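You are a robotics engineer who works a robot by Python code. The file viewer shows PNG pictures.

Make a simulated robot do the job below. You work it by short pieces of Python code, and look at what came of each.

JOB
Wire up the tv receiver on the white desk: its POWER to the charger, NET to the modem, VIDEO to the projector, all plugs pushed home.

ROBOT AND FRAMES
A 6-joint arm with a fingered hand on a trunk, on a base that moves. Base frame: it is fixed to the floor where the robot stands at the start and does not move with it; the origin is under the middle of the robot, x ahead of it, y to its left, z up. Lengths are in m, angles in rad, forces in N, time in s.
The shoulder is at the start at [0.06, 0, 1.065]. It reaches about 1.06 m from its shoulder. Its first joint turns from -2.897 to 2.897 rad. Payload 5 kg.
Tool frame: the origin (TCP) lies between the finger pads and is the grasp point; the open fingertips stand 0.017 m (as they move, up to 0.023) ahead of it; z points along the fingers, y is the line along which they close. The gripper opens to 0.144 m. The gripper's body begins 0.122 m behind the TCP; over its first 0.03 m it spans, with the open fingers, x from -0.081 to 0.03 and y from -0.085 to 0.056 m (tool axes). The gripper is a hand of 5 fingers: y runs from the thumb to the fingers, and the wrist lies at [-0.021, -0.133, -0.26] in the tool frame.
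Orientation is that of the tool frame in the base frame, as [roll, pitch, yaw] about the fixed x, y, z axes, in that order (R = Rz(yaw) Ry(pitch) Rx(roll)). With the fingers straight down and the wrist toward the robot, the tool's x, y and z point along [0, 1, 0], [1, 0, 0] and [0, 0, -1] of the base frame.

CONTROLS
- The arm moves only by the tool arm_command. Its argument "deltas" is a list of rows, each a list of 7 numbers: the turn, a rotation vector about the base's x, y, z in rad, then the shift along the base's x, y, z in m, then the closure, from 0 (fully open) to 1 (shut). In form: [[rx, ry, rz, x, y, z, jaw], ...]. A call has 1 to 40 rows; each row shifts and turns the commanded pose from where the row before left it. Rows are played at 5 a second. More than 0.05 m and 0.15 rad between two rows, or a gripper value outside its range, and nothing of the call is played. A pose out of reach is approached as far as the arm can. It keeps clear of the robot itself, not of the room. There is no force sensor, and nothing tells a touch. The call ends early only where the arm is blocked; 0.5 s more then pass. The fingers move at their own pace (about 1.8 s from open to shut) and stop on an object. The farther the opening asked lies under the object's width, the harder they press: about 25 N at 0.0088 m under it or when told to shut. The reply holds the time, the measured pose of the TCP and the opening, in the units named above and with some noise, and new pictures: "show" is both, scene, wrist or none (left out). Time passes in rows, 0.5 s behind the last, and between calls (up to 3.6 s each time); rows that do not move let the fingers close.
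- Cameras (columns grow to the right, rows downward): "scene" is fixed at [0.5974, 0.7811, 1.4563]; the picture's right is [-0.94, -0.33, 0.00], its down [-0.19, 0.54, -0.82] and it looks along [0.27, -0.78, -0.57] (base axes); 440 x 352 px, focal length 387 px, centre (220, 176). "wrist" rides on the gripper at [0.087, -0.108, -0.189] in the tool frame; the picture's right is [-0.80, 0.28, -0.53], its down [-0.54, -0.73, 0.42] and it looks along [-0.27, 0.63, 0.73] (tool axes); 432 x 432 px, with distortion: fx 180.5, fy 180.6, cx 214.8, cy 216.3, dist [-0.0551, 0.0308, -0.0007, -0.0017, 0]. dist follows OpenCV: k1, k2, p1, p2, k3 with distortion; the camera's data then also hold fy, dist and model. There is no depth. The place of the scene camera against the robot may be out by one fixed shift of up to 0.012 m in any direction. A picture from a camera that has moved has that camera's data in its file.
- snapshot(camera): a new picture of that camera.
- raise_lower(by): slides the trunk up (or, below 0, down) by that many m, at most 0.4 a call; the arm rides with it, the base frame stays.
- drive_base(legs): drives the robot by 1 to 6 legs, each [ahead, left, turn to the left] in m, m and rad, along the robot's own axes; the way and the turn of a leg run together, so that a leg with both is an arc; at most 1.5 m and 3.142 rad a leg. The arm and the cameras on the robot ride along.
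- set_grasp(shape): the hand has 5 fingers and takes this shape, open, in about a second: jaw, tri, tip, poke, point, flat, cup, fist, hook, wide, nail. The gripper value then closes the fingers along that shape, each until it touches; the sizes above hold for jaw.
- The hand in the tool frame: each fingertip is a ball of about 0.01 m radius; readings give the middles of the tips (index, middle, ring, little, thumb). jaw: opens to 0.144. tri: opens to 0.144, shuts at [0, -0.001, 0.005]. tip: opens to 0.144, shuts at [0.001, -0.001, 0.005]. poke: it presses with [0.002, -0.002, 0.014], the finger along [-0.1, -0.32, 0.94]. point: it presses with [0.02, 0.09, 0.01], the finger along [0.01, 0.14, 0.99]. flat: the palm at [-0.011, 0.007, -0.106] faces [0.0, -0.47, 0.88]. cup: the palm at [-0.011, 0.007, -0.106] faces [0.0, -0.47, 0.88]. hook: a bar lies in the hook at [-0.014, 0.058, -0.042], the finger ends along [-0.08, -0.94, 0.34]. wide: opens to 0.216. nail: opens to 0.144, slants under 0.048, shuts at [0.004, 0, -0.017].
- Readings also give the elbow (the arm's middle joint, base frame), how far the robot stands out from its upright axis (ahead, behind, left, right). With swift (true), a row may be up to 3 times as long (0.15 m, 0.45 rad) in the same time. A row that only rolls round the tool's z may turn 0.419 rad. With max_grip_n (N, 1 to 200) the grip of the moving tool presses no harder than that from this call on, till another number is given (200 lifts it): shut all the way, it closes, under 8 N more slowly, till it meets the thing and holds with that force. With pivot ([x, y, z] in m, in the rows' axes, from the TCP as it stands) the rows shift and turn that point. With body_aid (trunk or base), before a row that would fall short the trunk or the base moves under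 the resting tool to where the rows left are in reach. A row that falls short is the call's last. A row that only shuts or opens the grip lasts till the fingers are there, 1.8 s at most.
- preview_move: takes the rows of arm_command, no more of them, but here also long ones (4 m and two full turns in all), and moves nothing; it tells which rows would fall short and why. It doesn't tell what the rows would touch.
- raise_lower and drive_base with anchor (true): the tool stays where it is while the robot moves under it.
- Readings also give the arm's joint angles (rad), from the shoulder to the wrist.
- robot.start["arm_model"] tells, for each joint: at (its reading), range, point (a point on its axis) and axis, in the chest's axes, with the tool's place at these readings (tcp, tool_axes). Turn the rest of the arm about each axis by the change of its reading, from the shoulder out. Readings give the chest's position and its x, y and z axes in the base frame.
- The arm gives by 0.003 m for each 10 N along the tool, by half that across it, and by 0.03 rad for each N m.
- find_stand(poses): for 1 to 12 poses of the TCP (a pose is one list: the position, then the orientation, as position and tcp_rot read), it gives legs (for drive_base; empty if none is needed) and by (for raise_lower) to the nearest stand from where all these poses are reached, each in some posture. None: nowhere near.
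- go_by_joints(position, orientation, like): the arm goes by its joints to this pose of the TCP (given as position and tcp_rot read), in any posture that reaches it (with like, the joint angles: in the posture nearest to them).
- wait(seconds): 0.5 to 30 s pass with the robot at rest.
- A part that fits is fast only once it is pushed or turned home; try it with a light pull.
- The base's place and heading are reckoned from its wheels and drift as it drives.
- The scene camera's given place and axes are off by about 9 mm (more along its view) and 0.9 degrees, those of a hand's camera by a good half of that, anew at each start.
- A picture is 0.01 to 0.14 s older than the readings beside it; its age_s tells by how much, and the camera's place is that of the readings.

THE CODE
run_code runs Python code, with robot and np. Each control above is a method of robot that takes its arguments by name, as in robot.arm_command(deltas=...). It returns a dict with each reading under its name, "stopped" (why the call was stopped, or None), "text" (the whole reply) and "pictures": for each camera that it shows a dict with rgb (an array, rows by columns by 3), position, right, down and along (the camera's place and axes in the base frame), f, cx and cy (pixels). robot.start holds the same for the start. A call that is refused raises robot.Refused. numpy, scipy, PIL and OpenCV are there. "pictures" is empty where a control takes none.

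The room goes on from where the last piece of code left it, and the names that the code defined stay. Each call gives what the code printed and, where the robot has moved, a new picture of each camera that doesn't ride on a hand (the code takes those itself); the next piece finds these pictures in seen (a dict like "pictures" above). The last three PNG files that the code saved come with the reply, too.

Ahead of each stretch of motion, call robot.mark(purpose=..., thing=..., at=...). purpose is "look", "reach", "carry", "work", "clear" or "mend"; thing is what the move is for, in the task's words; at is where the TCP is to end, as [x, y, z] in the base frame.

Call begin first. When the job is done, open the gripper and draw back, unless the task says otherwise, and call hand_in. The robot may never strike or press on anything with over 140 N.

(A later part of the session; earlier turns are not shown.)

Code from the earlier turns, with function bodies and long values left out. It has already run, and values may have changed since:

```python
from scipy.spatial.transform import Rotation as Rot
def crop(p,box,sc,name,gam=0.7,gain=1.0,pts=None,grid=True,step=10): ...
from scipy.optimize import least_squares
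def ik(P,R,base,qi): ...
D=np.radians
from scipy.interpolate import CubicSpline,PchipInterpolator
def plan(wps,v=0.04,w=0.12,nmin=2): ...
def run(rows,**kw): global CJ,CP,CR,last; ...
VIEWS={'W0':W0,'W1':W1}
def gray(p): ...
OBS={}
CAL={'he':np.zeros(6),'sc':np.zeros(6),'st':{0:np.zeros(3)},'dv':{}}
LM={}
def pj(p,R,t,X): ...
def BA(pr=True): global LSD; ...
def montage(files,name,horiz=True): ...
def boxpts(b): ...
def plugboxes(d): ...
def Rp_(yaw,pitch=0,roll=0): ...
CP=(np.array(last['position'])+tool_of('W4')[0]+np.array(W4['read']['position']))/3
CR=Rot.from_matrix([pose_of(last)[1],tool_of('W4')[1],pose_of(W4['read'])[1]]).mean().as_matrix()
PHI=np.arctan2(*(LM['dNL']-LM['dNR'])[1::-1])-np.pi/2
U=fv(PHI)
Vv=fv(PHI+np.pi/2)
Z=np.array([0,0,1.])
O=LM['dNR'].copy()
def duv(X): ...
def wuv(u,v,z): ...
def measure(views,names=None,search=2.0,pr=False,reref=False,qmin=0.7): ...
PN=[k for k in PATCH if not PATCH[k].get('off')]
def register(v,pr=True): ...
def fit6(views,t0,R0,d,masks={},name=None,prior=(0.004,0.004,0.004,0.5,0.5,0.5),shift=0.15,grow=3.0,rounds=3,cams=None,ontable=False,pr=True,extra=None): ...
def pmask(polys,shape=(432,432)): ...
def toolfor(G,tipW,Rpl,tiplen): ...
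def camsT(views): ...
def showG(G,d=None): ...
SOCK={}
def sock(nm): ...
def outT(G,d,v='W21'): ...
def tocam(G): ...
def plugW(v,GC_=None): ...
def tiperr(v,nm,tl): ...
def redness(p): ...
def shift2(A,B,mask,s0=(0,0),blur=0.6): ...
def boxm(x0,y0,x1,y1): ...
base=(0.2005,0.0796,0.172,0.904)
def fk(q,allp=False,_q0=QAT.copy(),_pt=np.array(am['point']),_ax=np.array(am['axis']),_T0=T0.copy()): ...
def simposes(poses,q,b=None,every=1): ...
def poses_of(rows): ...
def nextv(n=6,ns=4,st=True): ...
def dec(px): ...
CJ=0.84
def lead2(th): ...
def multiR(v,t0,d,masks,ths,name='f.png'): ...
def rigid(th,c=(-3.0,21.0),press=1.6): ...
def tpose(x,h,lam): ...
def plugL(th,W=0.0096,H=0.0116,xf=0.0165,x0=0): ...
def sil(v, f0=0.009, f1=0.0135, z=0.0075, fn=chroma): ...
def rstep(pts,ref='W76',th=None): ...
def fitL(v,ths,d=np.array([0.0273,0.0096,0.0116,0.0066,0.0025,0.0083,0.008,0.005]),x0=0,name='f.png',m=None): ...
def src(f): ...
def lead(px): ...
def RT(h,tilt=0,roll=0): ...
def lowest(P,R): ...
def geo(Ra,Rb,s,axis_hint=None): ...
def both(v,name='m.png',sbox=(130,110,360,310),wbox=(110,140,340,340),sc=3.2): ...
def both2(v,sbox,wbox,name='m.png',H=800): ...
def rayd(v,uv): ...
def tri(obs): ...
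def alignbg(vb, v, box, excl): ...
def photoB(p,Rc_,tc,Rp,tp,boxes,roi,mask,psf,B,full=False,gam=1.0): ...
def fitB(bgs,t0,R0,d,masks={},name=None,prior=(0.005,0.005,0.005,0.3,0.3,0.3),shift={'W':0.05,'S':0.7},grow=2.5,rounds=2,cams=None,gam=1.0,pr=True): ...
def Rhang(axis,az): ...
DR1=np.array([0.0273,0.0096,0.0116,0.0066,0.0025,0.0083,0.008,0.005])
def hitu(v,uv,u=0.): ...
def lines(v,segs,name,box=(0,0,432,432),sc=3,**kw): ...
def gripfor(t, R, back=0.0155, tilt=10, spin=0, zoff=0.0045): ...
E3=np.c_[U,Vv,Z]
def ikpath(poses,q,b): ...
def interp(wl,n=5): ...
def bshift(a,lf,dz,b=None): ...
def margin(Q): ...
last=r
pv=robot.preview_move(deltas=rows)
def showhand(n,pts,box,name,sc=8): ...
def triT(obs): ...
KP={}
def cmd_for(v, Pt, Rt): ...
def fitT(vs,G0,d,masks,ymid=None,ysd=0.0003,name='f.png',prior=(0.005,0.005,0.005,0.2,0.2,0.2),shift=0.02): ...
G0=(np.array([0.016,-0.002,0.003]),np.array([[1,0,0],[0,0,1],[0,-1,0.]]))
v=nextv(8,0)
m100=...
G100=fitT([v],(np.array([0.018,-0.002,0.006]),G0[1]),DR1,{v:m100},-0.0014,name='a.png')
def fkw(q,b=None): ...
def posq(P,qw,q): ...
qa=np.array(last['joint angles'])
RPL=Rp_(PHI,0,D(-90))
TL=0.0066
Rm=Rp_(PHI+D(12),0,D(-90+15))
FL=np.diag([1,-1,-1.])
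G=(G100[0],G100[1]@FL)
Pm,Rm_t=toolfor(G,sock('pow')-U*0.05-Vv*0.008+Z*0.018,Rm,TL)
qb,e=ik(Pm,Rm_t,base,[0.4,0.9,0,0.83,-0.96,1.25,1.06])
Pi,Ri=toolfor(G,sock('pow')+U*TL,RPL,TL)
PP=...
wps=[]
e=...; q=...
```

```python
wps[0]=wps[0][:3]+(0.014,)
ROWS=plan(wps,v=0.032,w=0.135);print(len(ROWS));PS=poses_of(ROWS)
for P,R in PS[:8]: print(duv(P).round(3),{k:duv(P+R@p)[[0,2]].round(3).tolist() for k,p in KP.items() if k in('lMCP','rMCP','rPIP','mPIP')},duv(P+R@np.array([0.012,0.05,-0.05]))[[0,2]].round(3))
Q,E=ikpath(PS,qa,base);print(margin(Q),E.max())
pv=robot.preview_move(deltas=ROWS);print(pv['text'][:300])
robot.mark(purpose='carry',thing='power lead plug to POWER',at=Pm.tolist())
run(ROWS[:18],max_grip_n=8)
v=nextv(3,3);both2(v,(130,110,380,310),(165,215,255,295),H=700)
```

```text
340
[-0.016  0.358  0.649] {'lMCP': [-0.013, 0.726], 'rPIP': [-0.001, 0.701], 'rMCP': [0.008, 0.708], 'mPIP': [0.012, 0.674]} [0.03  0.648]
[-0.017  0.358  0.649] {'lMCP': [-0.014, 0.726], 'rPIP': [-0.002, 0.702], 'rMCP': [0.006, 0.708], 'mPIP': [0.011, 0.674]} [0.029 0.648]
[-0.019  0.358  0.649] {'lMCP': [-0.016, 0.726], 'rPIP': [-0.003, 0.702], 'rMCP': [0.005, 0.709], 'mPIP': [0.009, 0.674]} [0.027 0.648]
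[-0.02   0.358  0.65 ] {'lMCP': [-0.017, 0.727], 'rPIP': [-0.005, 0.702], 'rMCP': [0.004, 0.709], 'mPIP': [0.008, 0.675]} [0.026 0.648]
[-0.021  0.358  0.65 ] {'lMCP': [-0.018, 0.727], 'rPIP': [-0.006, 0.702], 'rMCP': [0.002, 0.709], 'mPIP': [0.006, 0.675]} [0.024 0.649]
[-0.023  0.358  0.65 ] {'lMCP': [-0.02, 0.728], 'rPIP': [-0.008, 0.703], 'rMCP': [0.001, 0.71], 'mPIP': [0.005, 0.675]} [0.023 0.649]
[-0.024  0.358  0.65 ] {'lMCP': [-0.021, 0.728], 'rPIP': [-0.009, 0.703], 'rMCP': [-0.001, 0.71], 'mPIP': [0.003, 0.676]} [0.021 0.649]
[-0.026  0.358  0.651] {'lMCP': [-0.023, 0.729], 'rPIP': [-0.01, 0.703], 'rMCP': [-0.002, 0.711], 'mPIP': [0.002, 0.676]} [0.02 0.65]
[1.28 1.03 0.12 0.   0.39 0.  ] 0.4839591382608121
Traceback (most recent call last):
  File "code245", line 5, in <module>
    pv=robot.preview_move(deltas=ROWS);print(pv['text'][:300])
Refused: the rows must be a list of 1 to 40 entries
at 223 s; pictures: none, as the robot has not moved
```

```python
def plan(wps,v=0.04,w=0.12,nmin=2):
    Ps=[CP]+[np.array(a[0],float) for a in wps];Rs=[CR]+[a[1] for a in wps];Js=[CJ]+[a[2] for a in wps]
    qs=[Rot.from_matrix(R@Rs[0].T).as_quat() for R in Rs]
    for i in range(1,len(qs)):
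        if qs[i]@qs[i-1]<0: qs[i]=-qs[i]
    s=[0]
    for i in range(1,len(Ps)):
        vv=wps[i-1][3] if len(wps[i-1])>3 else v
        s.append(s[-1]+max(np.linalg.norm(Ps[i]-Ps[i-1])/vv,Rot.from_matrix(Rs[i]@Rs[i-1].T).magnitude()/w,0.2))
    f=PchipInterpolator(s,np.c_[Ps,qs,Js])
    n=max(nmin,int(np.ceil(s[-1]))+1)
    while True:
        wts=np.ones(n)
        if n>3: wts[0]=wts[-1]=0.5
        t=np.r_[0,np.cumsum(wts)]/wts.sum()*s[-1];X=f(t);rows=[]
        for a,b in zip(X[:-1],X[1:]):
            dR=(Rot.from_quat(b[3:7])*Rot.from_quat(a[3:7]).inv()).as_rotvec()
            rows.append([*dR,*(b[:3]-a[:3]),float(np.clip(b[7],0,1))])
        A=np.array(rows)
        if np.linalg.norm(A[:,3:6],axis=1).max()<0.049 and np.linalg.norm(A[:,:3],axis=1).max()<0.148: return A.tolist()
        n+=1
ROWS=plan(wps,v=0.032,w=0.135);print(len(ROWS));PS=poses_of(ROWS)
for P,R in PS[:8]: print(duv(P).round(3),{k:duv(P+R@p)[[0,2]].round(3).tolist() for k,p in KP.items() if k in('lMCP','rMCP','rPIP','mPIP')},duv(P+R@np.array([0.012,0.05,-0.05]))[[0,2]].round(3))
Q,E=ikpath(PS,qa,base);print(margin(Q),E.max());print([lowest(P,R)[0] for P,R in PS[8:]])
pv=robot.preview_move(deltas=ROWS[:40]);print(pv['text'][:300])
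```

```text
39
[-0.021  0.358  0.65 ] {'lMCP': [-0.018, 0.727], 'rPIP': [-0.006, 0.702], 'rMCP': [0.002, 0.709], 'mPIP': [0.006, 0.675]} [0.024 0.649]
[-0.034  0.358  0.653] {'lMCP': [-0.031, 0.732], 'rPIP': [-0.019, 0.707], 'rMCP': [-0.011, 0.714], 'mPIP': [-0.006, 0.679]} [0.011 0.653]
[-0.045  0.358  0.66 ] {'lMCP': [-0.045, 0.739], 'rPIP': [-0.03, 0.713], 'rMCP': [-0.025, 0.721], 'mPIP': [-0.018, 0.685]} [-0.001  0.659]
[-0.056  0.357  0.677] {'lMCP': [-0.064, 0.753], 'rPIP': [-0.045, 0.728], 'rMCP': [-0.045, 0.734], 'mPIP': [-0.033, 0.7]} [-0.017  0.673]
[-0.067  0.356  0.704] {'lMCP': [-0.089, 0.772], 'rPIP': [-0.062, 0.752], 'rMCP': [-0.07, 0.753], 'mPIP': [-0.05, 0.724]} [-0.036  0.696]
[-0.07   0.355  0.723] {'lMCP': [-0.104, 0.784], 'rPIP': [-0.07, 0.767], 'rMCP': [-0.086, 0.764], 'mPIP': [-0.058, 0.74]} [-0.047  0.71 ]
[-0.07   0.353  0.737] {'lMCP': [-0.113, 0.79], 'rPIP': [-0.074, 0.777], 'rMCP': [-0.096, 0.769], 'mPIP': [-0.063, 0.749]} [-0.053  0.719]
[-0.069  0.352  0.749] {'lMCP': [-0.121, 0.794], 'rPIP': [-0.078, 0.784], 'rMCP': [-0.105, 0.773], 'mPIP': [-0.066, 0.757]} [-0.058  0.725]
[1.28 1.04 0.12 0.77 0.4  2.24] 2.98802823995281e-08
[None, None, None, None, None, None, None, None, None, None, None, None, np.float64(0.055), np.float64(0.059), np.float64(0.062), np.float64(0.065), np.float64(0.066), np.float64(0.067), np.float64(0.066), np.float64(0.069), np.float64(0.07), np.float64(0.071), np.float64(0.072), np.float64(0.072), np.float64(0.07), np.float64(0.065), np.float64(0.059), np.float64(0.053), np.float64(0.047), np.float64(0.038), np.float64(0.034)]
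every row is in reach
fingertips at the last pose, as now bent (base frame): [[0.961, 0.075, 0.808], [0.946, 0.077, 0.892], [0.923, 0.073, 0.904], [0.908, 0.067, 0.911], [0.951, 0.102, 0.814]]
at 223 s; pictures: scene
```

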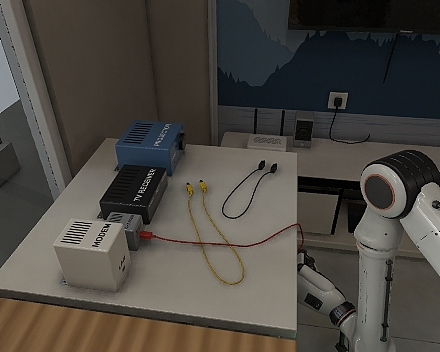

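```python
robot.mark(purpose='carry',thing='power lead plug to POWER',at=Pm.tolist())
run(ROWS[:22],max_grip_n=8)
v=nextv(3,3);both2(v,(130,110,380,310),(165,215,255,295),H=700)
```

```text
t 228.2 stop None pos [ 0.6577 -0.0118  0.8506] err mm [-0.7 -0.3 -0.7] rot err [ 0.004   0.0036 -0.0049] open 0.011
  idx [0.0021, 0.0131, 0.0062] thumb [0.0014, -0.0157, 0.0032] q [1.377, 0.541, 0.0, 1.574, 0.244, 1.768, 0.7] chest [0.1815, 0.3884, 0.9033]
at 228 s; pictures: scene, m.png
```

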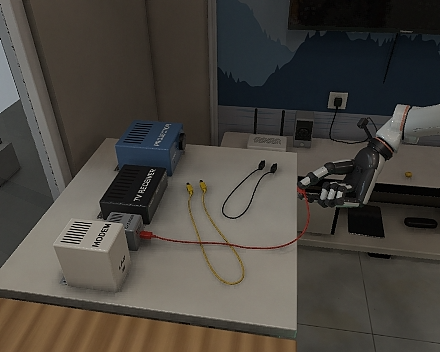

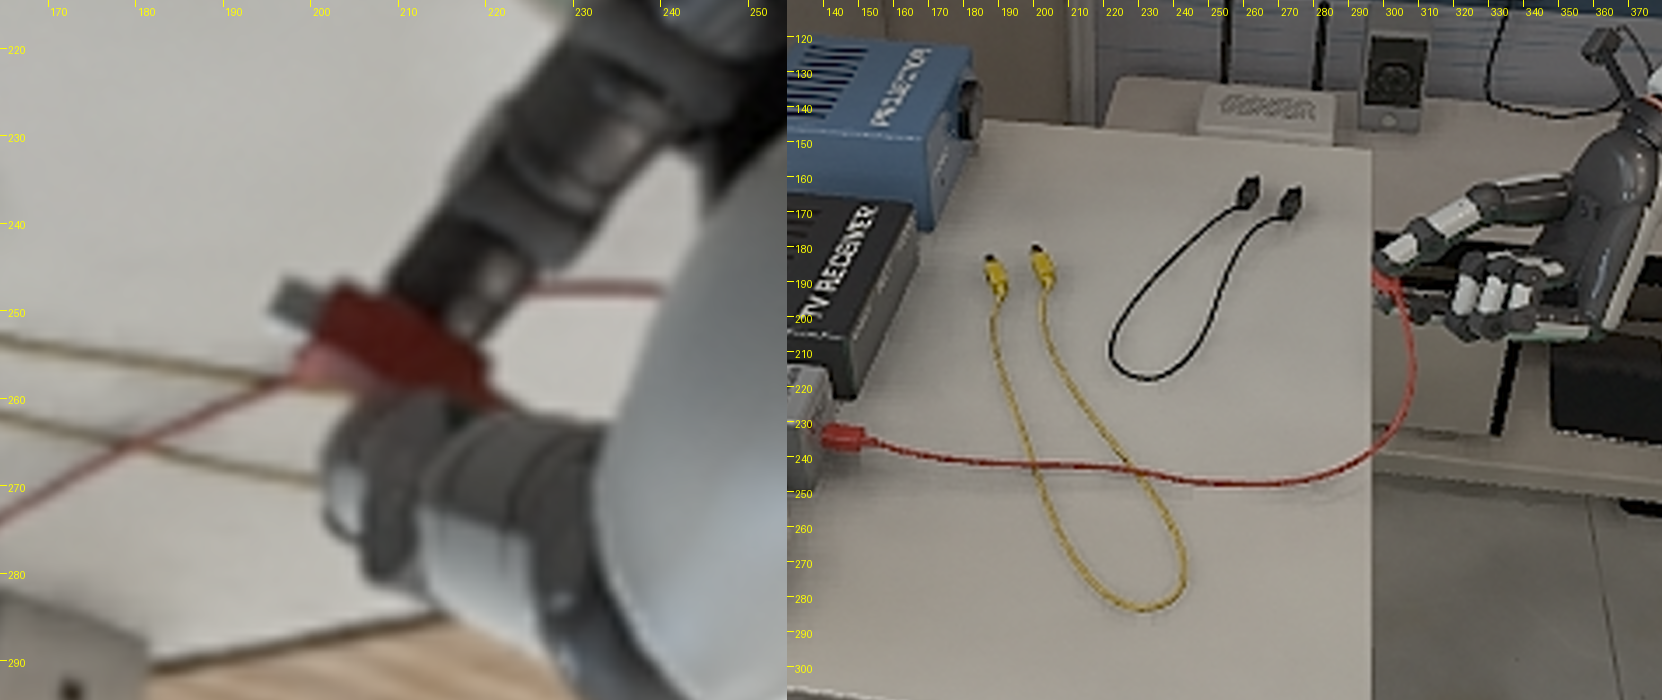

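```python
run(ROWS[22:33],max_grip_n=8)
v=nextv(8,8);print(v,duv(CP));both2(v,(130,110,380,310),(40,100,340,340),H=700)
print(len(OBS),sorted({w for k in OBS for w in OBS[k]}))
```

```text
t 231.3 stop None pos [0.8329 0.0123 0.8586] err mm [ 0.5 -0.2  0. ] rot err [-0.0003 -0.0032 -0.0029] open 0.0096
  idx [0.0021, 0.0131, 0.0062] thumb [-0.0003, -0.0161, 0.0041] q [0.824, 0.651, 0.0, 1.054, -0.45, 1.499, 0.674] chest [0.1828, 0.3886, 0.9027]
W102 [0.16844791 0.32409686 0.85856035]
34 ['S0', 'W0', 'W10', 'W11', 'W14', 'W15', 'W16', 'W17', 'W18', 'W19', 'W2', 'W20', 'W21', 'W22', 'W27', 'W28', 'W3', 'W36', 'W37', 'W38', 'W4', 'W44', 'W5', 'W59', 'W6', 'W7', 'W8', 'W9']
at 231 s; pictures: scene, m.png
```

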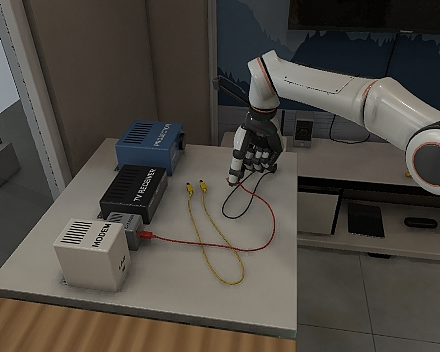

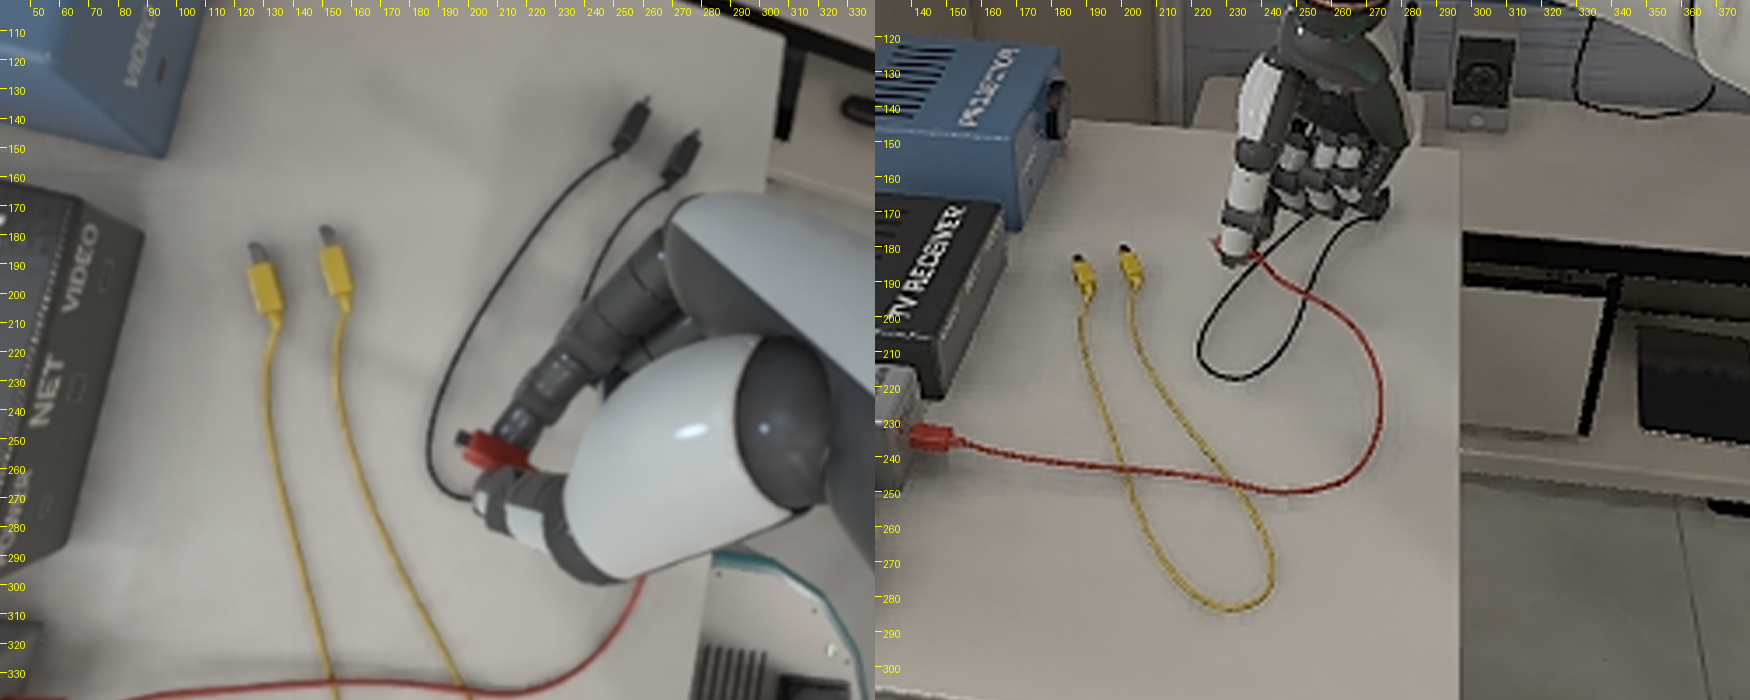

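```python
import copy
BK=(copy.deepcopy(CAL),copy.deepcopy(LM),{k:duv(sock(k)) for k in SOCK},O.copy())
measure(['W102'],names=PN,search=4);BA(False);register('W102');print(CAL['st'],CAL['he']-BK[0]['he'])
print({k:((duv(sock(k))-BK[2][k])*1000).round(2) for k in SOCK},O-BK[3])
```

```text
W102 n 5 rms 0.035 dv [-0.2 -1.  -0.2  0.   0.   0.3] TCP [0.8331 0.0088 0.8595] vs cmd [ 0.7 -3.8  0.9] [-0.0005 -0.0046 -0.0038]
{0: array([-0.0015628 , -0.00355391,  0.0052015 ]), 2: array([-0.00000806,  0.00055857, -0.00113462]), 3: array([ 0.00051477,  0.00022418, -0.00369114])} [ 0.00016736  0.00016434 -0.00034804 -0.00006633 -0.00006465 -0.00007132]
{'lan': array([-0.  , -0.  ,  0.04]), 'usb': array([-0.  , -0.  ,  0.03]), 'pow': array([ 0.  , -0.  ,  0.01]), 'net': array([0.  , 0.  , 0.01]), 'vid': array([-0.  , -0.01, -0.01]), 'pvid': array([-0.  , -0.03, -0.04])} [0.00007191 0.00000866 0.        ]
at 231 s; pictures: none, as the robot has not moved
```

```python
run(ROWS[33:],max_grip_n=8)
v=nextv(10,16);print(v);register(v);both2(v,(150,180,200,230),(170,220,240,290),H=700)
crop(VIEWS[v],(0,0,432,432),2.5,'w.png',step=20)
```

```text
t 232.9 stop None pos [0.9546 0.0879 0.8168] err mm [-0.7  1.7  0.7] rot err [-0.0001  0.0047 -0.0032] open 0.0096
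  idx [0.0021, 0.0131, 0.0062] thumb [-0.0003, -0.0161, 0.0041] q [0.503, 0.838, 0.0, 0.869, -0.824, 1.361, 0.66] chest [0.1833, 0.389, 0.9027]
W103
W103 n 9 rms 0.044 dv [-0.6  0.9 -0.3  0.1 -0.4  0.1] TCP [0.9553 0.0834 0.817 ] vs cmd [-0.  -2.8  0.9] [ 0.0009  0.0055 -0.0056]
at 233 s; pictures: scene, m.png, w.png
```

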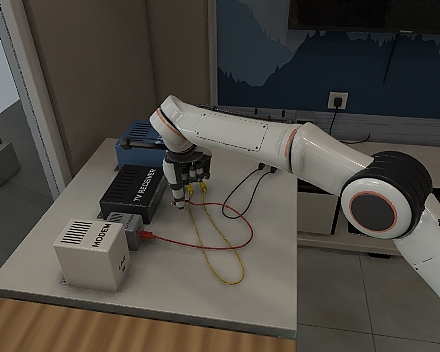

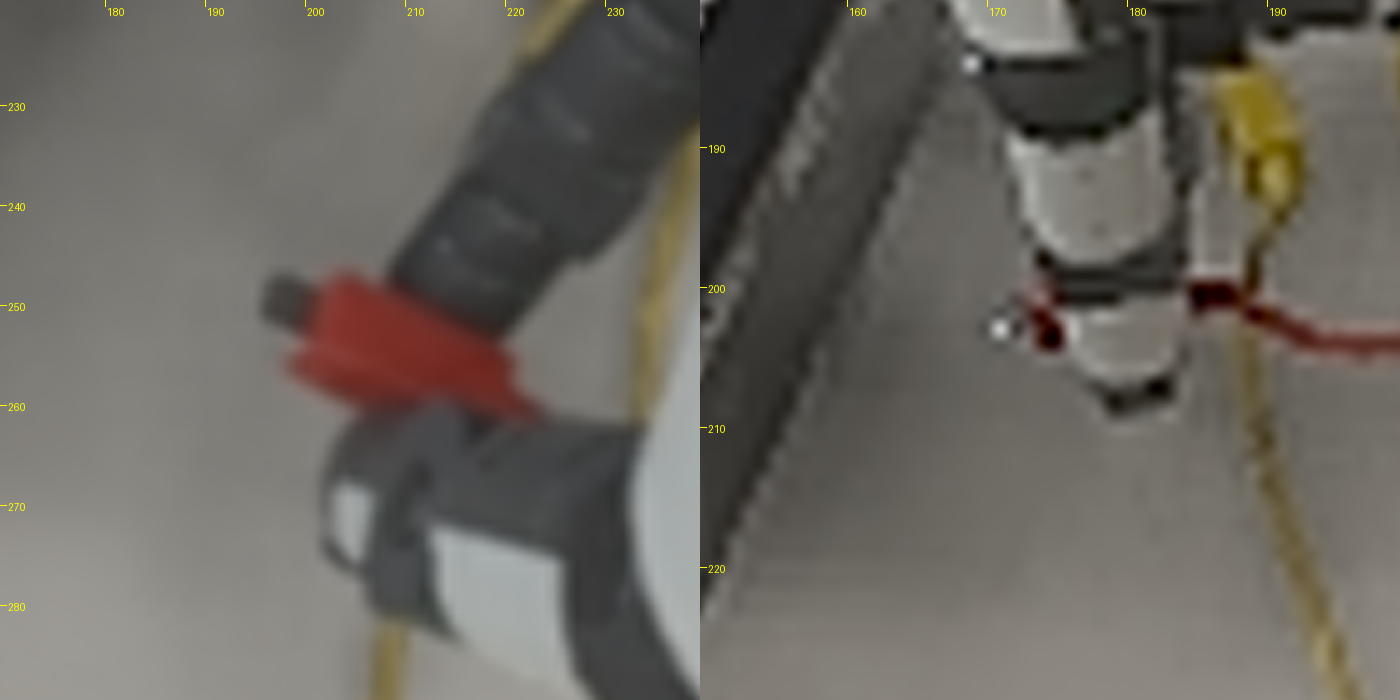

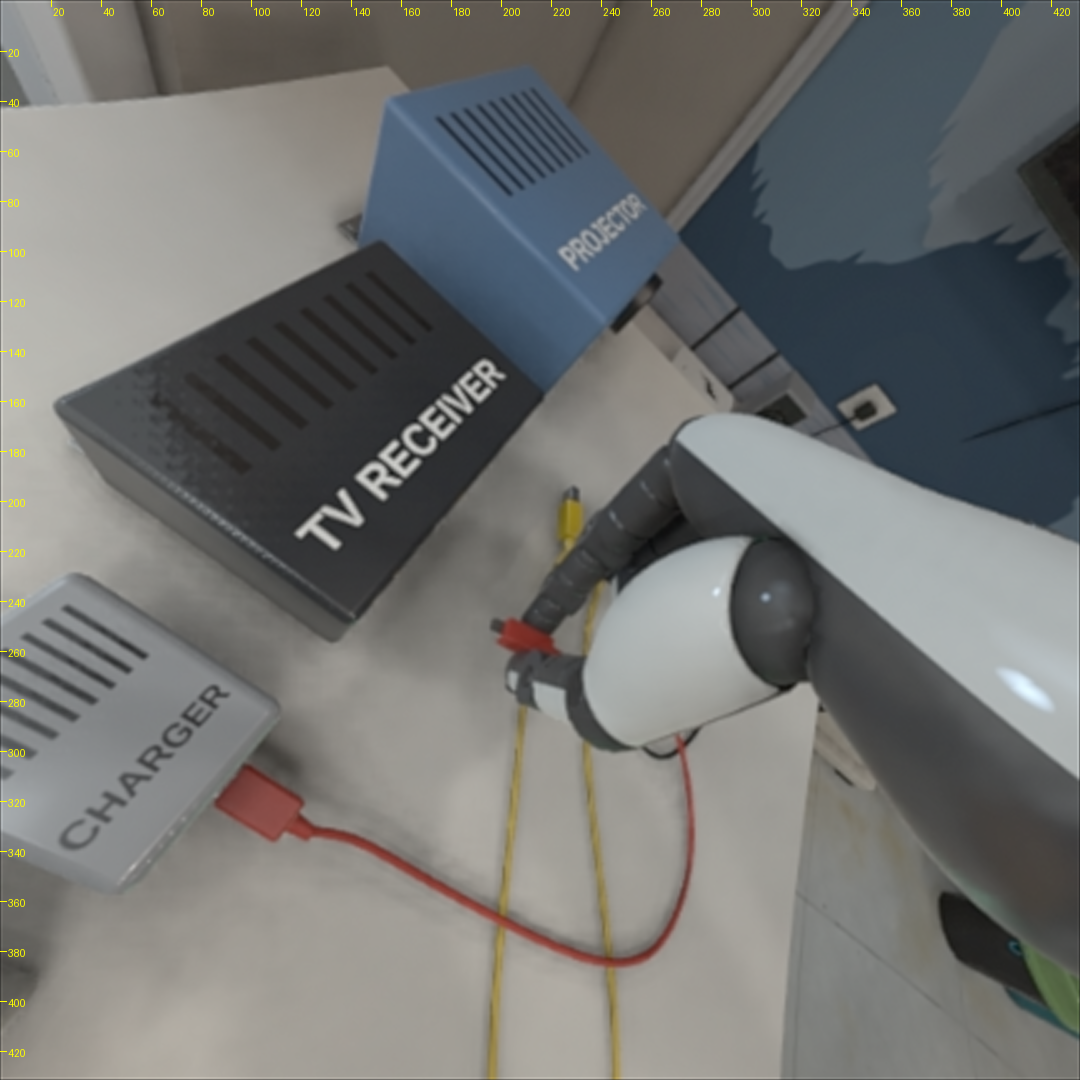

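```python
m103=pmask([[(200,270),(203,263.5),(207,260.5),(213,258),(217,259),(221,261),(235,260.5),(235,290),(200,290)],[(206.5,240),(207,248),(212,250.5),(217,253),(221,254),(225,250),(230,245),(228,235)]])
mS3=pmask([[(174,185),(174.3,199),(175.6,201),(175.6,204),(177,207),(178,215),(200,215),(200,185)]],(352,440))
Gw=fitT(['W103'],G,DR1,{'W103':m103},-0.0014,name='a.png')
Gs=fitT(['W103','S103'],Gw,DR1,{'W103':m103,'S103':mS3},None,name='b.png',shift=0.1);montage(['a.png','b.png'],'m.png')
def outS(n,G,d):
    s='S%d'%n;pts=[]
    for b in plugboxes(d)[1:]: pts+=list(boxpts(b))
    return pj(VIEWS[s],*camsT([s])[s],np.vstack([np.array(pts)@G[1].T+G[0],np.array(VIEWS['W%d'%n]['read']['fingertips'])[[0,4]]]))
crop(VIEWS['S103'],(165,190,195,215),24,'a.png',gam=0.6,step=5,pts=outS(103,Gw,DR1));crop(VIEWS['S101'],(285,178,315,203),24,'b.png',gam=0.6,step=5,pts=outS(101,Gw,DR1));montage(['a.png','b.png'],'m2.png')
```

```text
G front mm [19.31 -3.45  2.88] axis [ 0.994 -0.109 -0.028] wide [-0.112 -0.977 -0.181]
   axis at pinch [ 0.   -1.33  3.42] cost 96.2
G front mm [18.23 -1.85  5.87] axis [ 0.995 -0.104 -0.012] wide [-0.105 -0.982 -0.16 ]
   axis at pinch [0.   0.06 6.09] cost 147.5
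at 233 s; pictures: m.png, m2.png
```

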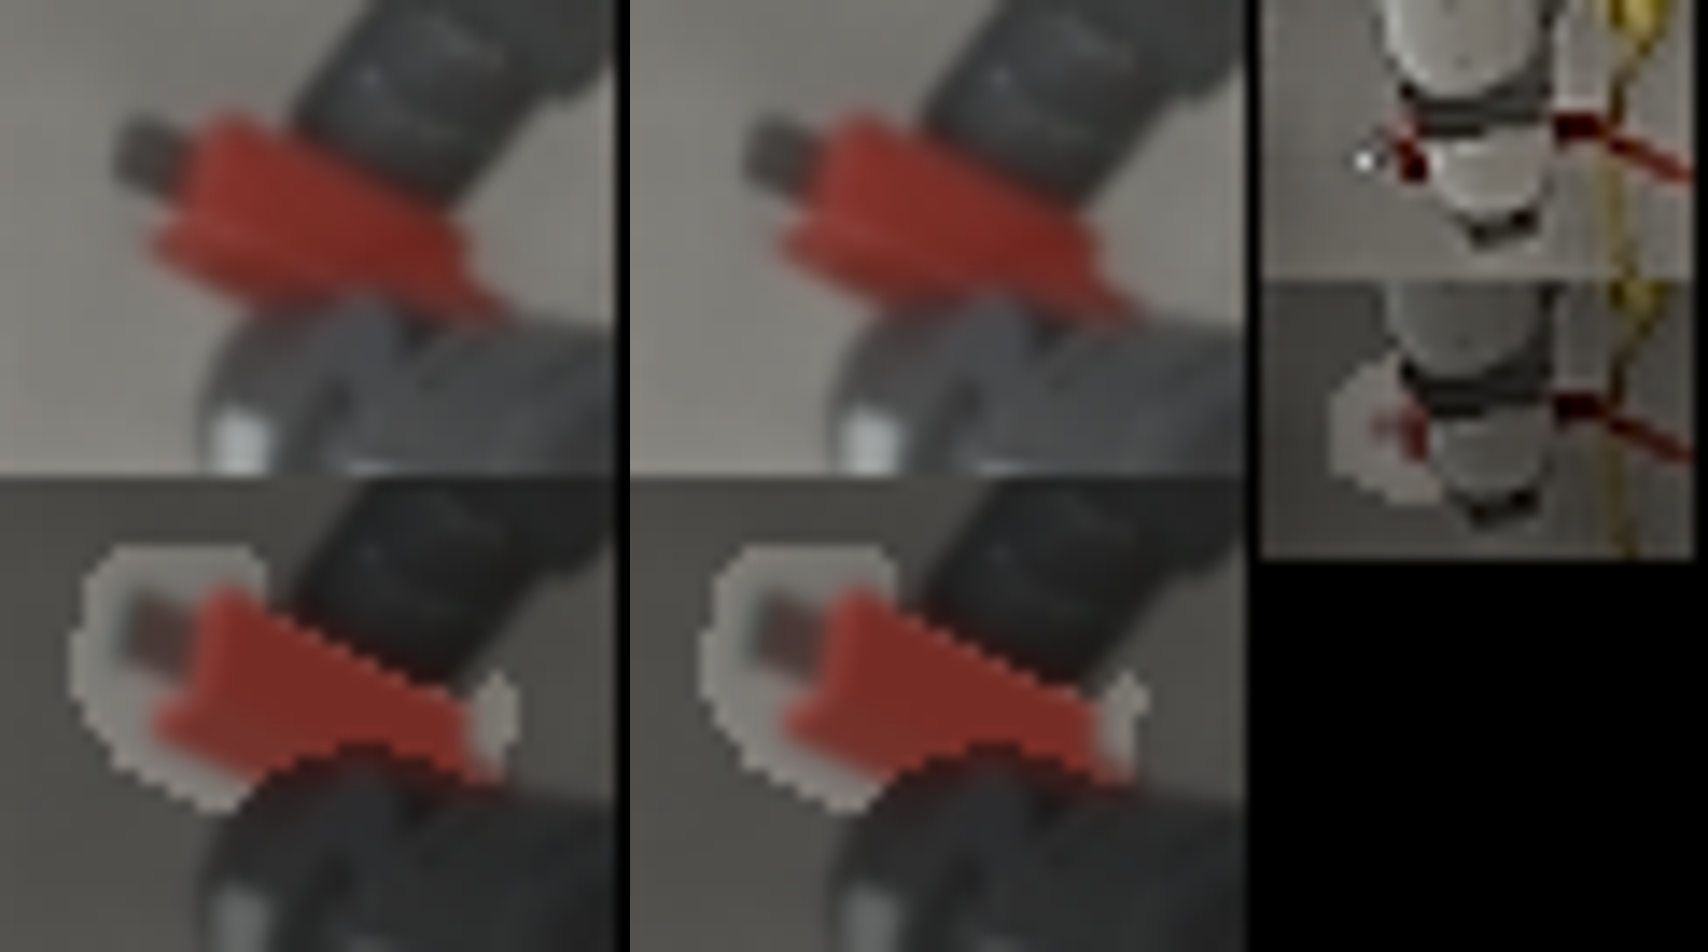

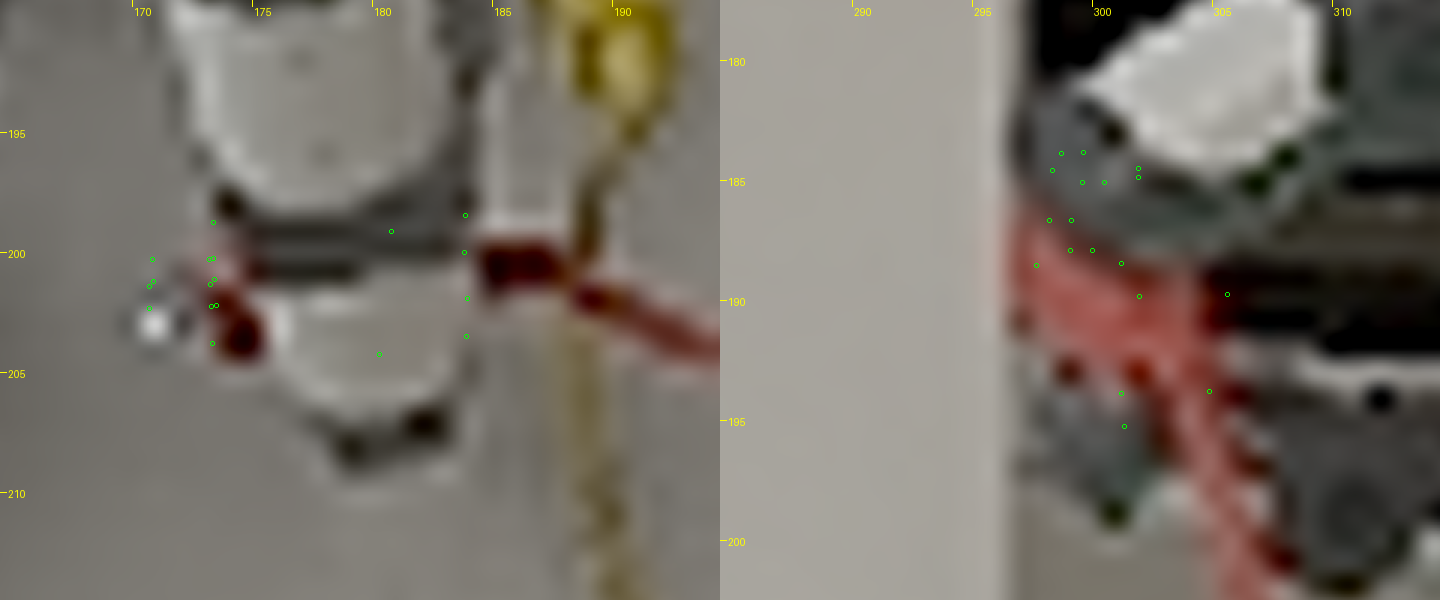

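```python
I=np.array(VIEWS['S103']['rgb'],float)
np.set_printoptions(linewidth=200)
print('R-G');print('    ',np.arange(168,192))
for y in range(196,208): print(y,np.round(I[y,168:192,0]-I[y,168:192,1]).astype(int))
print('G')
for y in range(196,208): print(y,np.round(I[y,168:192,1]).astype(int))
Rs,ts=camsT(['S103'])['S103'];print('scene LOS in tool',(-ts/np.linalg.norm(ts)).round(2))
for nm,g in (('w',Gw),('s',Gs)):
    print(nm,pj(VIEWS['S103'],Rs,ts,np.array([g[0]+g[1][:,0]*x for x in (0.0066,0,-0.0273,-0.031,-0.035)])).round(2).tolist())
print(src(plugW))
for k in ['G44','G45','GC2','G2']: print(k in globals())
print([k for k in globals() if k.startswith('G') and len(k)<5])
```

```text
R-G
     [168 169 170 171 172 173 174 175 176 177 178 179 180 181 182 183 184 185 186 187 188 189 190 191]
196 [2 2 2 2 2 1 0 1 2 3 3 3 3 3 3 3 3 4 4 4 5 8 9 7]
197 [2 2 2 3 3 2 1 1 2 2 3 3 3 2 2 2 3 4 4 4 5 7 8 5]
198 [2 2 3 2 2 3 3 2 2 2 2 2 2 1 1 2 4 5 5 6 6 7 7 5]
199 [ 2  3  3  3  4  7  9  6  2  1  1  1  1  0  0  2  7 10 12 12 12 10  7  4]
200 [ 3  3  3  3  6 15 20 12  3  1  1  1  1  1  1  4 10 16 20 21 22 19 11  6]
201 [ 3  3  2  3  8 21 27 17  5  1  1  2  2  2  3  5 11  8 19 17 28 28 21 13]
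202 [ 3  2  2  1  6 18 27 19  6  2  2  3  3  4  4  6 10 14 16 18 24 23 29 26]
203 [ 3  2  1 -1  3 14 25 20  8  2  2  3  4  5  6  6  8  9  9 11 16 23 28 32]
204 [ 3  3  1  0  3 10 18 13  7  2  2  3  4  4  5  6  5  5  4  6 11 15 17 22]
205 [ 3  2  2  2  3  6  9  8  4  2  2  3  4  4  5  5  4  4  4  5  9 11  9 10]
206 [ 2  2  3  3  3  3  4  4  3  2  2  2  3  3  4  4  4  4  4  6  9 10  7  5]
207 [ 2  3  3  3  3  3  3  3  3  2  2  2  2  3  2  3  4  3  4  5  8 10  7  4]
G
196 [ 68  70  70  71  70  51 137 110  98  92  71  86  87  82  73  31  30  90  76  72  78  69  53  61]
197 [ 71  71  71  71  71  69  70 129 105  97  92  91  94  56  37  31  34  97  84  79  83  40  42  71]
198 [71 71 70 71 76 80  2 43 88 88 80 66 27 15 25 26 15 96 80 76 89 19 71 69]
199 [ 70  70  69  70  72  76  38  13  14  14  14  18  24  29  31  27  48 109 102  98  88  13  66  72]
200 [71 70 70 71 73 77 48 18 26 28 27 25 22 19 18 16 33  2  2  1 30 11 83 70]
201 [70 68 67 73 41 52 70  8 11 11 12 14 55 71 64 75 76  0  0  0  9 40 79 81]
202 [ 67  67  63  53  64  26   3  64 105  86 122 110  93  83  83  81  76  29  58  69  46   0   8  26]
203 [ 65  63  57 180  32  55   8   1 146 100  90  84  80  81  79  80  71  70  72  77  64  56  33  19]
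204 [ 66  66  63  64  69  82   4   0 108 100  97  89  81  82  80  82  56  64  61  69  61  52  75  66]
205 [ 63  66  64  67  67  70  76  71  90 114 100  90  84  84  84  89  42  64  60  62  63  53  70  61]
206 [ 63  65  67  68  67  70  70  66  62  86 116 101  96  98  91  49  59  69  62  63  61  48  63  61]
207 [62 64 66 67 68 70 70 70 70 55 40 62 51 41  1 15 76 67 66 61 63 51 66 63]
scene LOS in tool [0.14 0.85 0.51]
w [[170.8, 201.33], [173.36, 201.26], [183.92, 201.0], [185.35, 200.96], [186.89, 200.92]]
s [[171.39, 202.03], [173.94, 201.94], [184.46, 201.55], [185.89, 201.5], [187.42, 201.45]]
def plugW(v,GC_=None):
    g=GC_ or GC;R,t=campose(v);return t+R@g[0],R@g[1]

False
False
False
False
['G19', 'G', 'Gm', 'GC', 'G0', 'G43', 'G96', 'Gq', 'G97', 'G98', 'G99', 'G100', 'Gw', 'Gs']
at 233 s; pictures: none, as the robot has not moved
```

```python
def exS(n,obs,common=0.15,ymid=None,ysd=0.001):
    s='S%d'%n;Rs,ts=camsT([s])[s]
    def ex(t,R):
        p=pj(VIEWS[s],Rs,ts,np.array([t+R[:,0]*o[0] for o in obs]));r=np.array([p[i,o[1]]-o[2] for i,o in enumerate(obs)]);sg=np.array([o[3] for o in obs]);ax_=np.array([o[1] for o in obs])
        C=np.diag(sg**2)+common**2*(ax_[:,None]==ax_[None]);out=list(np.linalg.solve(np.linalg.cholesky(C),r)*2.5)
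        if ymid is not None: out.append(((t-R[:,0]*t[0]/R[0,0])[1]-ymid)/ysd*2.5)
        return out
    return ex
obs=[(0,1,201.8,0.2),(-0.0315,1,200.65,0.12),(0,0,173.0,0.3),(-0.0353,0,187.6,0.4)]
for ym in (None,-0.0014):
    o=fit6(['W103'],*Gw,DR1,masks={'W103':m103},cams=camsT(['W103']),shift=0.02,prior=(0.005,0.005,0.005,0.2,0.2,0.2),pr=False,extra=exS(103,obs,ymid=ym),name='a.png');showG(o)
    print(round(o[2],1),'pinch',((o[0]-o[1][:,0]*o[0][0]/o[1][0,0])*1000).round(2),'tip',((o[0]+o[1][:,0]*TL)*1000).round(2),pj(VIEWS['S103'],Rs,ts,np.array([o[0]+o[1][:,0]*x for x in (0.0066,0,-0.0315)])).round(2).tolist())
for nm,g in (('w',Gw),('s',Gs)): print(nm,'tip',((g[0]+g[1][:,0]*TL)*1000).round(2))
Gx=o[:2]
for vv,m in (('W101',m103),('W102',m103),('W100',m100)): fitT([vv],Gx,DR1,{vv:m},-0.0008,name='b.png')
```

```text
G front mm [19.09 -2.73  4.47] axis [ 0.995 -0.08   0.054] wide [-0.065 -0.969 -0.238]
118.0 pinch [ 0.   -1.21  3.44] tip [25.66 -3.26  4.83] [[170.99, 201.85], [173.52, 201.65], [185.62, 200.67]]
G front mm [19.11 -2.78  4.4 ] axis [ 0.995 -0.078  0.054] wide [-0.064 -0.97  -0.233]
118.0 pinch [ 0.   -1.27  3.37] tip [25.68 -3.29  4.76] [[170.98, 201.84], [173.51, 201.63], [185.61, 200.67]]
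w tip [25.87 -4.17  2.69]
s tip [24.79 -2.53  5.79]
G front mm [18.96 -1.25  6.55] axis [ 0.997 -0.042  0.061] wide [-0.034 -0.991 -0.129]
   axis at pinch [ 0.   -0.45  5.39] cost 712.2
G front mm [18.76 -2.83  4.2 ] axis [ 0.993 -0.115  0.004] wide [-0.111 -0.97  -0.214]
   axis at pinch [ 0.   -0.67  4.13] cost 265.4
G front mm [18.63 -2.05  5.73] axis [ 0.997 -0.071  0.024] wide [-0.066 -0.984 -0.165]
   axis at pinch [ 0.   -0.73  5.29] cost 23.9
at 233 s; pictures: a.png, b.png
```

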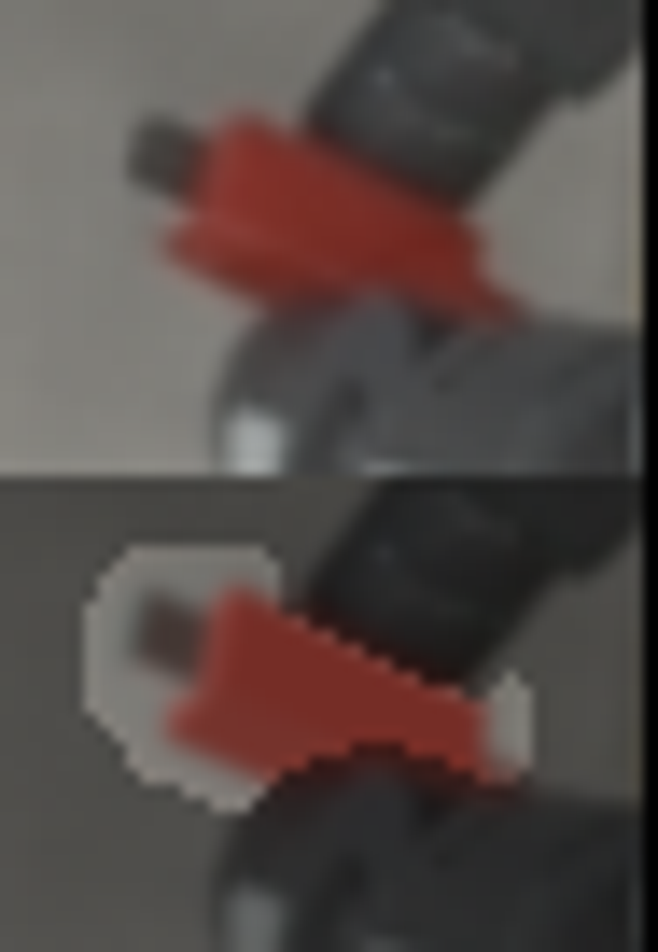

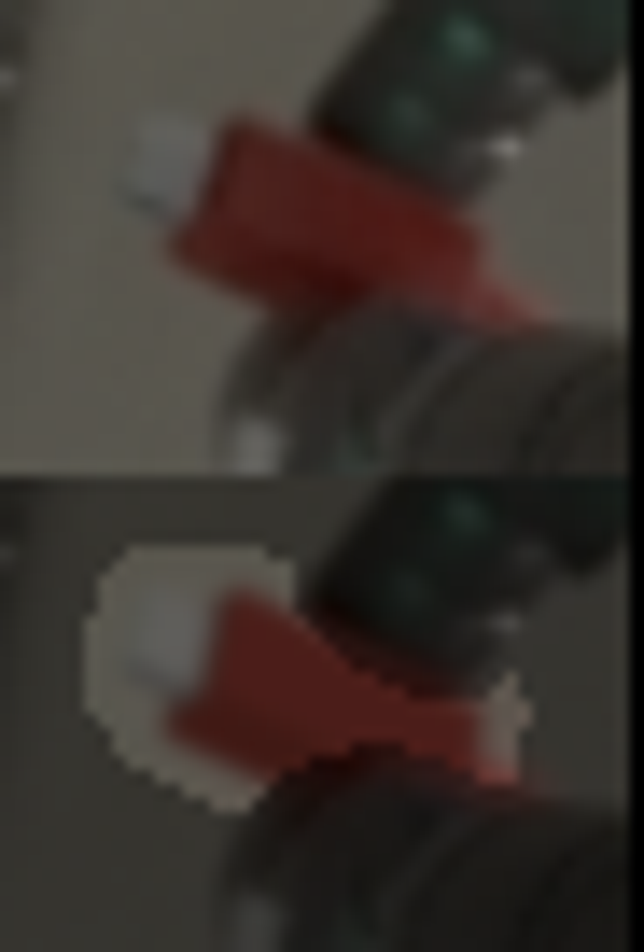

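```python
def mkG(tip,axis,roll,tl):
    x=np.array(axis,float);x/=np.linalg.norm(x);w=np.array([0,-np.cos(D(roll)),-np.sin(D(roll))]);w-=x*(w@x);w/=np.linalg.norm(w)
    return np.array(tip)/1000-x*tl,np.c_[x,np.cross(w,x),w]
G=mkG((25.7,-3.3,4.7),(0.996,-0.08,0.045),8.5,TL);showG(G);GC=tocam(G)
Pt,Rt=toolfor(G,sock('pow')-U*0.007,RPL,TL);Pc,Rc_=cmd_for('W103',Pt,Rt)
Pmid=Pc-U*0.012+Z*0.003
rows=plan([(Pmid,geo(CR,Rc_,0.85),1.0),(Pc,Rc_,1.0,0.005)],v=0.015,w=0.08);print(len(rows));simposes(poses_of(rows),np.array(last['joint angles']),every=3)
robot.mark(purpose='carry',thing='power lead plug to POWER',at=Pc.tolist())
run(rows,max_grip_n=10)
v=nextv(10,16);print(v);register(v);e=tiperr(v,'pow',TL);both2(v,(145,185,195,235),(170,220,240,290),H=700)
print(src(dec));print(src(boxm))
```

```text
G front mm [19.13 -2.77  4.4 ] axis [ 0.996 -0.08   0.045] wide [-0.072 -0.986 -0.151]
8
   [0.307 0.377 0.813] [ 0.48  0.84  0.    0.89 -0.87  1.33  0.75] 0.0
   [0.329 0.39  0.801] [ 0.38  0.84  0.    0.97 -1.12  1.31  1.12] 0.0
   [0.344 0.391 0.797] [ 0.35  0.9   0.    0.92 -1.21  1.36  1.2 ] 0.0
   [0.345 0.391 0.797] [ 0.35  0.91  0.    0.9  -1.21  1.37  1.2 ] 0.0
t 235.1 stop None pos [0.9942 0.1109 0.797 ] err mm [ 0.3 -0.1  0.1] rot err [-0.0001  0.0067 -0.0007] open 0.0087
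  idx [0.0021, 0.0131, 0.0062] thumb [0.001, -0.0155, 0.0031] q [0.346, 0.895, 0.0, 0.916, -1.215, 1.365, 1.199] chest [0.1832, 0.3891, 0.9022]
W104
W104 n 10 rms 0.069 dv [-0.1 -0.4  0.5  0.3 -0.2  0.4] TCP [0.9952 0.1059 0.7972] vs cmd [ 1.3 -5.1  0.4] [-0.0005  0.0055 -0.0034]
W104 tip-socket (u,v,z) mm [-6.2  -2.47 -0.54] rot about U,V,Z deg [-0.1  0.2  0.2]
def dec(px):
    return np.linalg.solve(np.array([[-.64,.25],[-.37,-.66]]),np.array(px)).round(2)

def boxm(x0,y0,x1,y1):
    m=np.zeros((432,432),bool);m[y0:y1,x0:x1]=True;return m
at 235 s; pictures: scene, m.png
```

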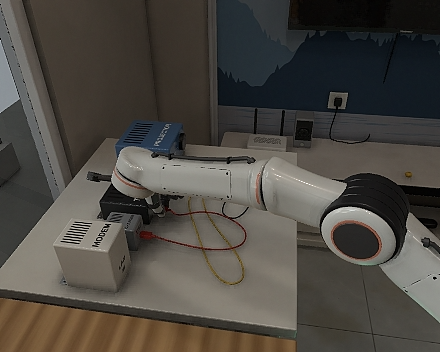

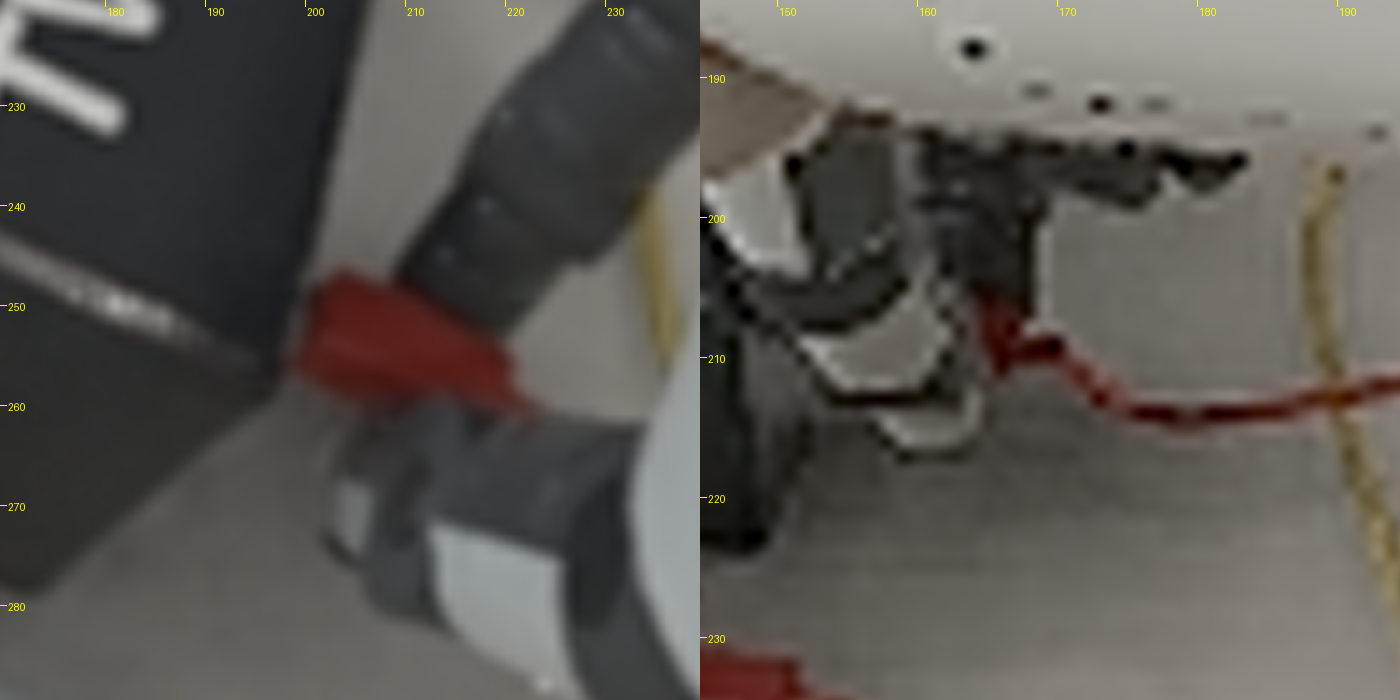

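```python
print(shift2(redness(VIEWS['W103']),redness(VIEWS['W104']),boxm(200,244,225,259)),shift2(redness(VIEWS['W103']),redness(VIEWS['W104']),boxm(215,250,226,261)),shift2(gray(VIEWS['W103']),gray(VIEWS['W104']),boxm(211,270,229,281)))
I=np.array(VIEWS['S104']['rgb'],float)
print('R-G');print('    ',np.arange(161,176))
for y in range(203,215): print(y,np.round(I[y,161:176,0]-I[y,161:176,1]).astype(int),np.round(I[y,161:176,1]).astype(int))
Rs,ts=camsT(['S104'])['S104'];print('LOS',(-ts/np.linalg.norm(ts)).round(2));print(pj(VIEWS['S104'],Rs,ts,np.array([G[0]+G[1][:,0]*x for x in (-0.0273,-0.0315,-0.0353)])).round(2).tolist())
crop(VIEWS['S104'],(155,198,180,220),30,'a.png',gam=0.6,step=5,pts=outS(104,G,DR1));crop(VIEWS['W104'],(190,238,230,270),20,'b.png',gam=0.6,step=5,pts=outT(G,DR1,'W104'));montage(['a.png','b.png'],'m.png')
```

```text
(array([ 0.02, -0.24]), np.float64(0.993)) (array([-0.26, -0.38]), np.float64(0.994)) (array([-0.09, -0.15]), np.float64(0.997))
R-G
     [161 162 163 164 165 166 167 168 169 170 171 172 173 174 175]
203 [1 1 1 1 1 0 1 2 3 3 3 3 4 4 4] [52 11 15 10  9 15 15  8 80 67 67 66 72 71 71]
204 [2 1 1 1 1 1 1 2 3 3 3 4 4 4 4] [55  8 18 12 12 15 13 12 82 69 68 69 69 70 70]
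205 [2 2 2 3 5 4 2 2 3 3 3 4 4 3 4] [34 59 32  4  4  7 11 10 71 69 68 69 68 70 71]
206 [ 3  3  4  7 12 12  8  4  3  3  3  3  3  3  3] [51 55 33 21  1  8  6  8 84 70 68 68 68 72 70]
207 [ 3  3  5 12 20 23 17  9  5  4  3  3  3  3  3] [76 16 44 30  8 10 12 11 81 69 69 68 69 72 71]
208 [ 3  3  5 13 23 28 23 16 11  8  6  4  3  3  3] [75 77 16 34  6  9  1 81 72 80 70 69 68 71 72]
209 [ 3  2  4 11 20 27 25 22 20 12 15  9  5  3  3] [75 65 28 34  9  1 13  9  3  0 68 69 64 69 69]
210 [ 3  2  3  7 15 21 22 20 22 25 26 20 12  6  4] [84 10 31 37 25  0  4  3  5  5 40 68 67 70 69]
211 [ 2  2  3  5 10 15 14 12 14 22 30 31 25 16  9] [44 19 27 28 42  5 34 42 46 39 25 21 64 67 68]
212 [ 2  2  3  4  6  9  7  5  6 12 20 29 33 29 19] [ 3 18 27 42 28 38 40 49 43 40 38 21 41 41 60]
213 [ 2  2  3  4  4  4  4  3  3  5  9 17 27 32 28] [ 9 10 20 73 39 37 40 39 41 40 42 44  2 34 47]
214 [ 3  3  4  4  4  3  3  3  3  3  3  6 13 20 24] [44 38 38 73 28 34 38 34 39 36 35 35 39 31 22]
LOS [0.28 0.6  0.75]
[[166.84, 209.08], [168.39, 209.22], [169.81, 209.36]]
at 235 s; pictures: m.png
```

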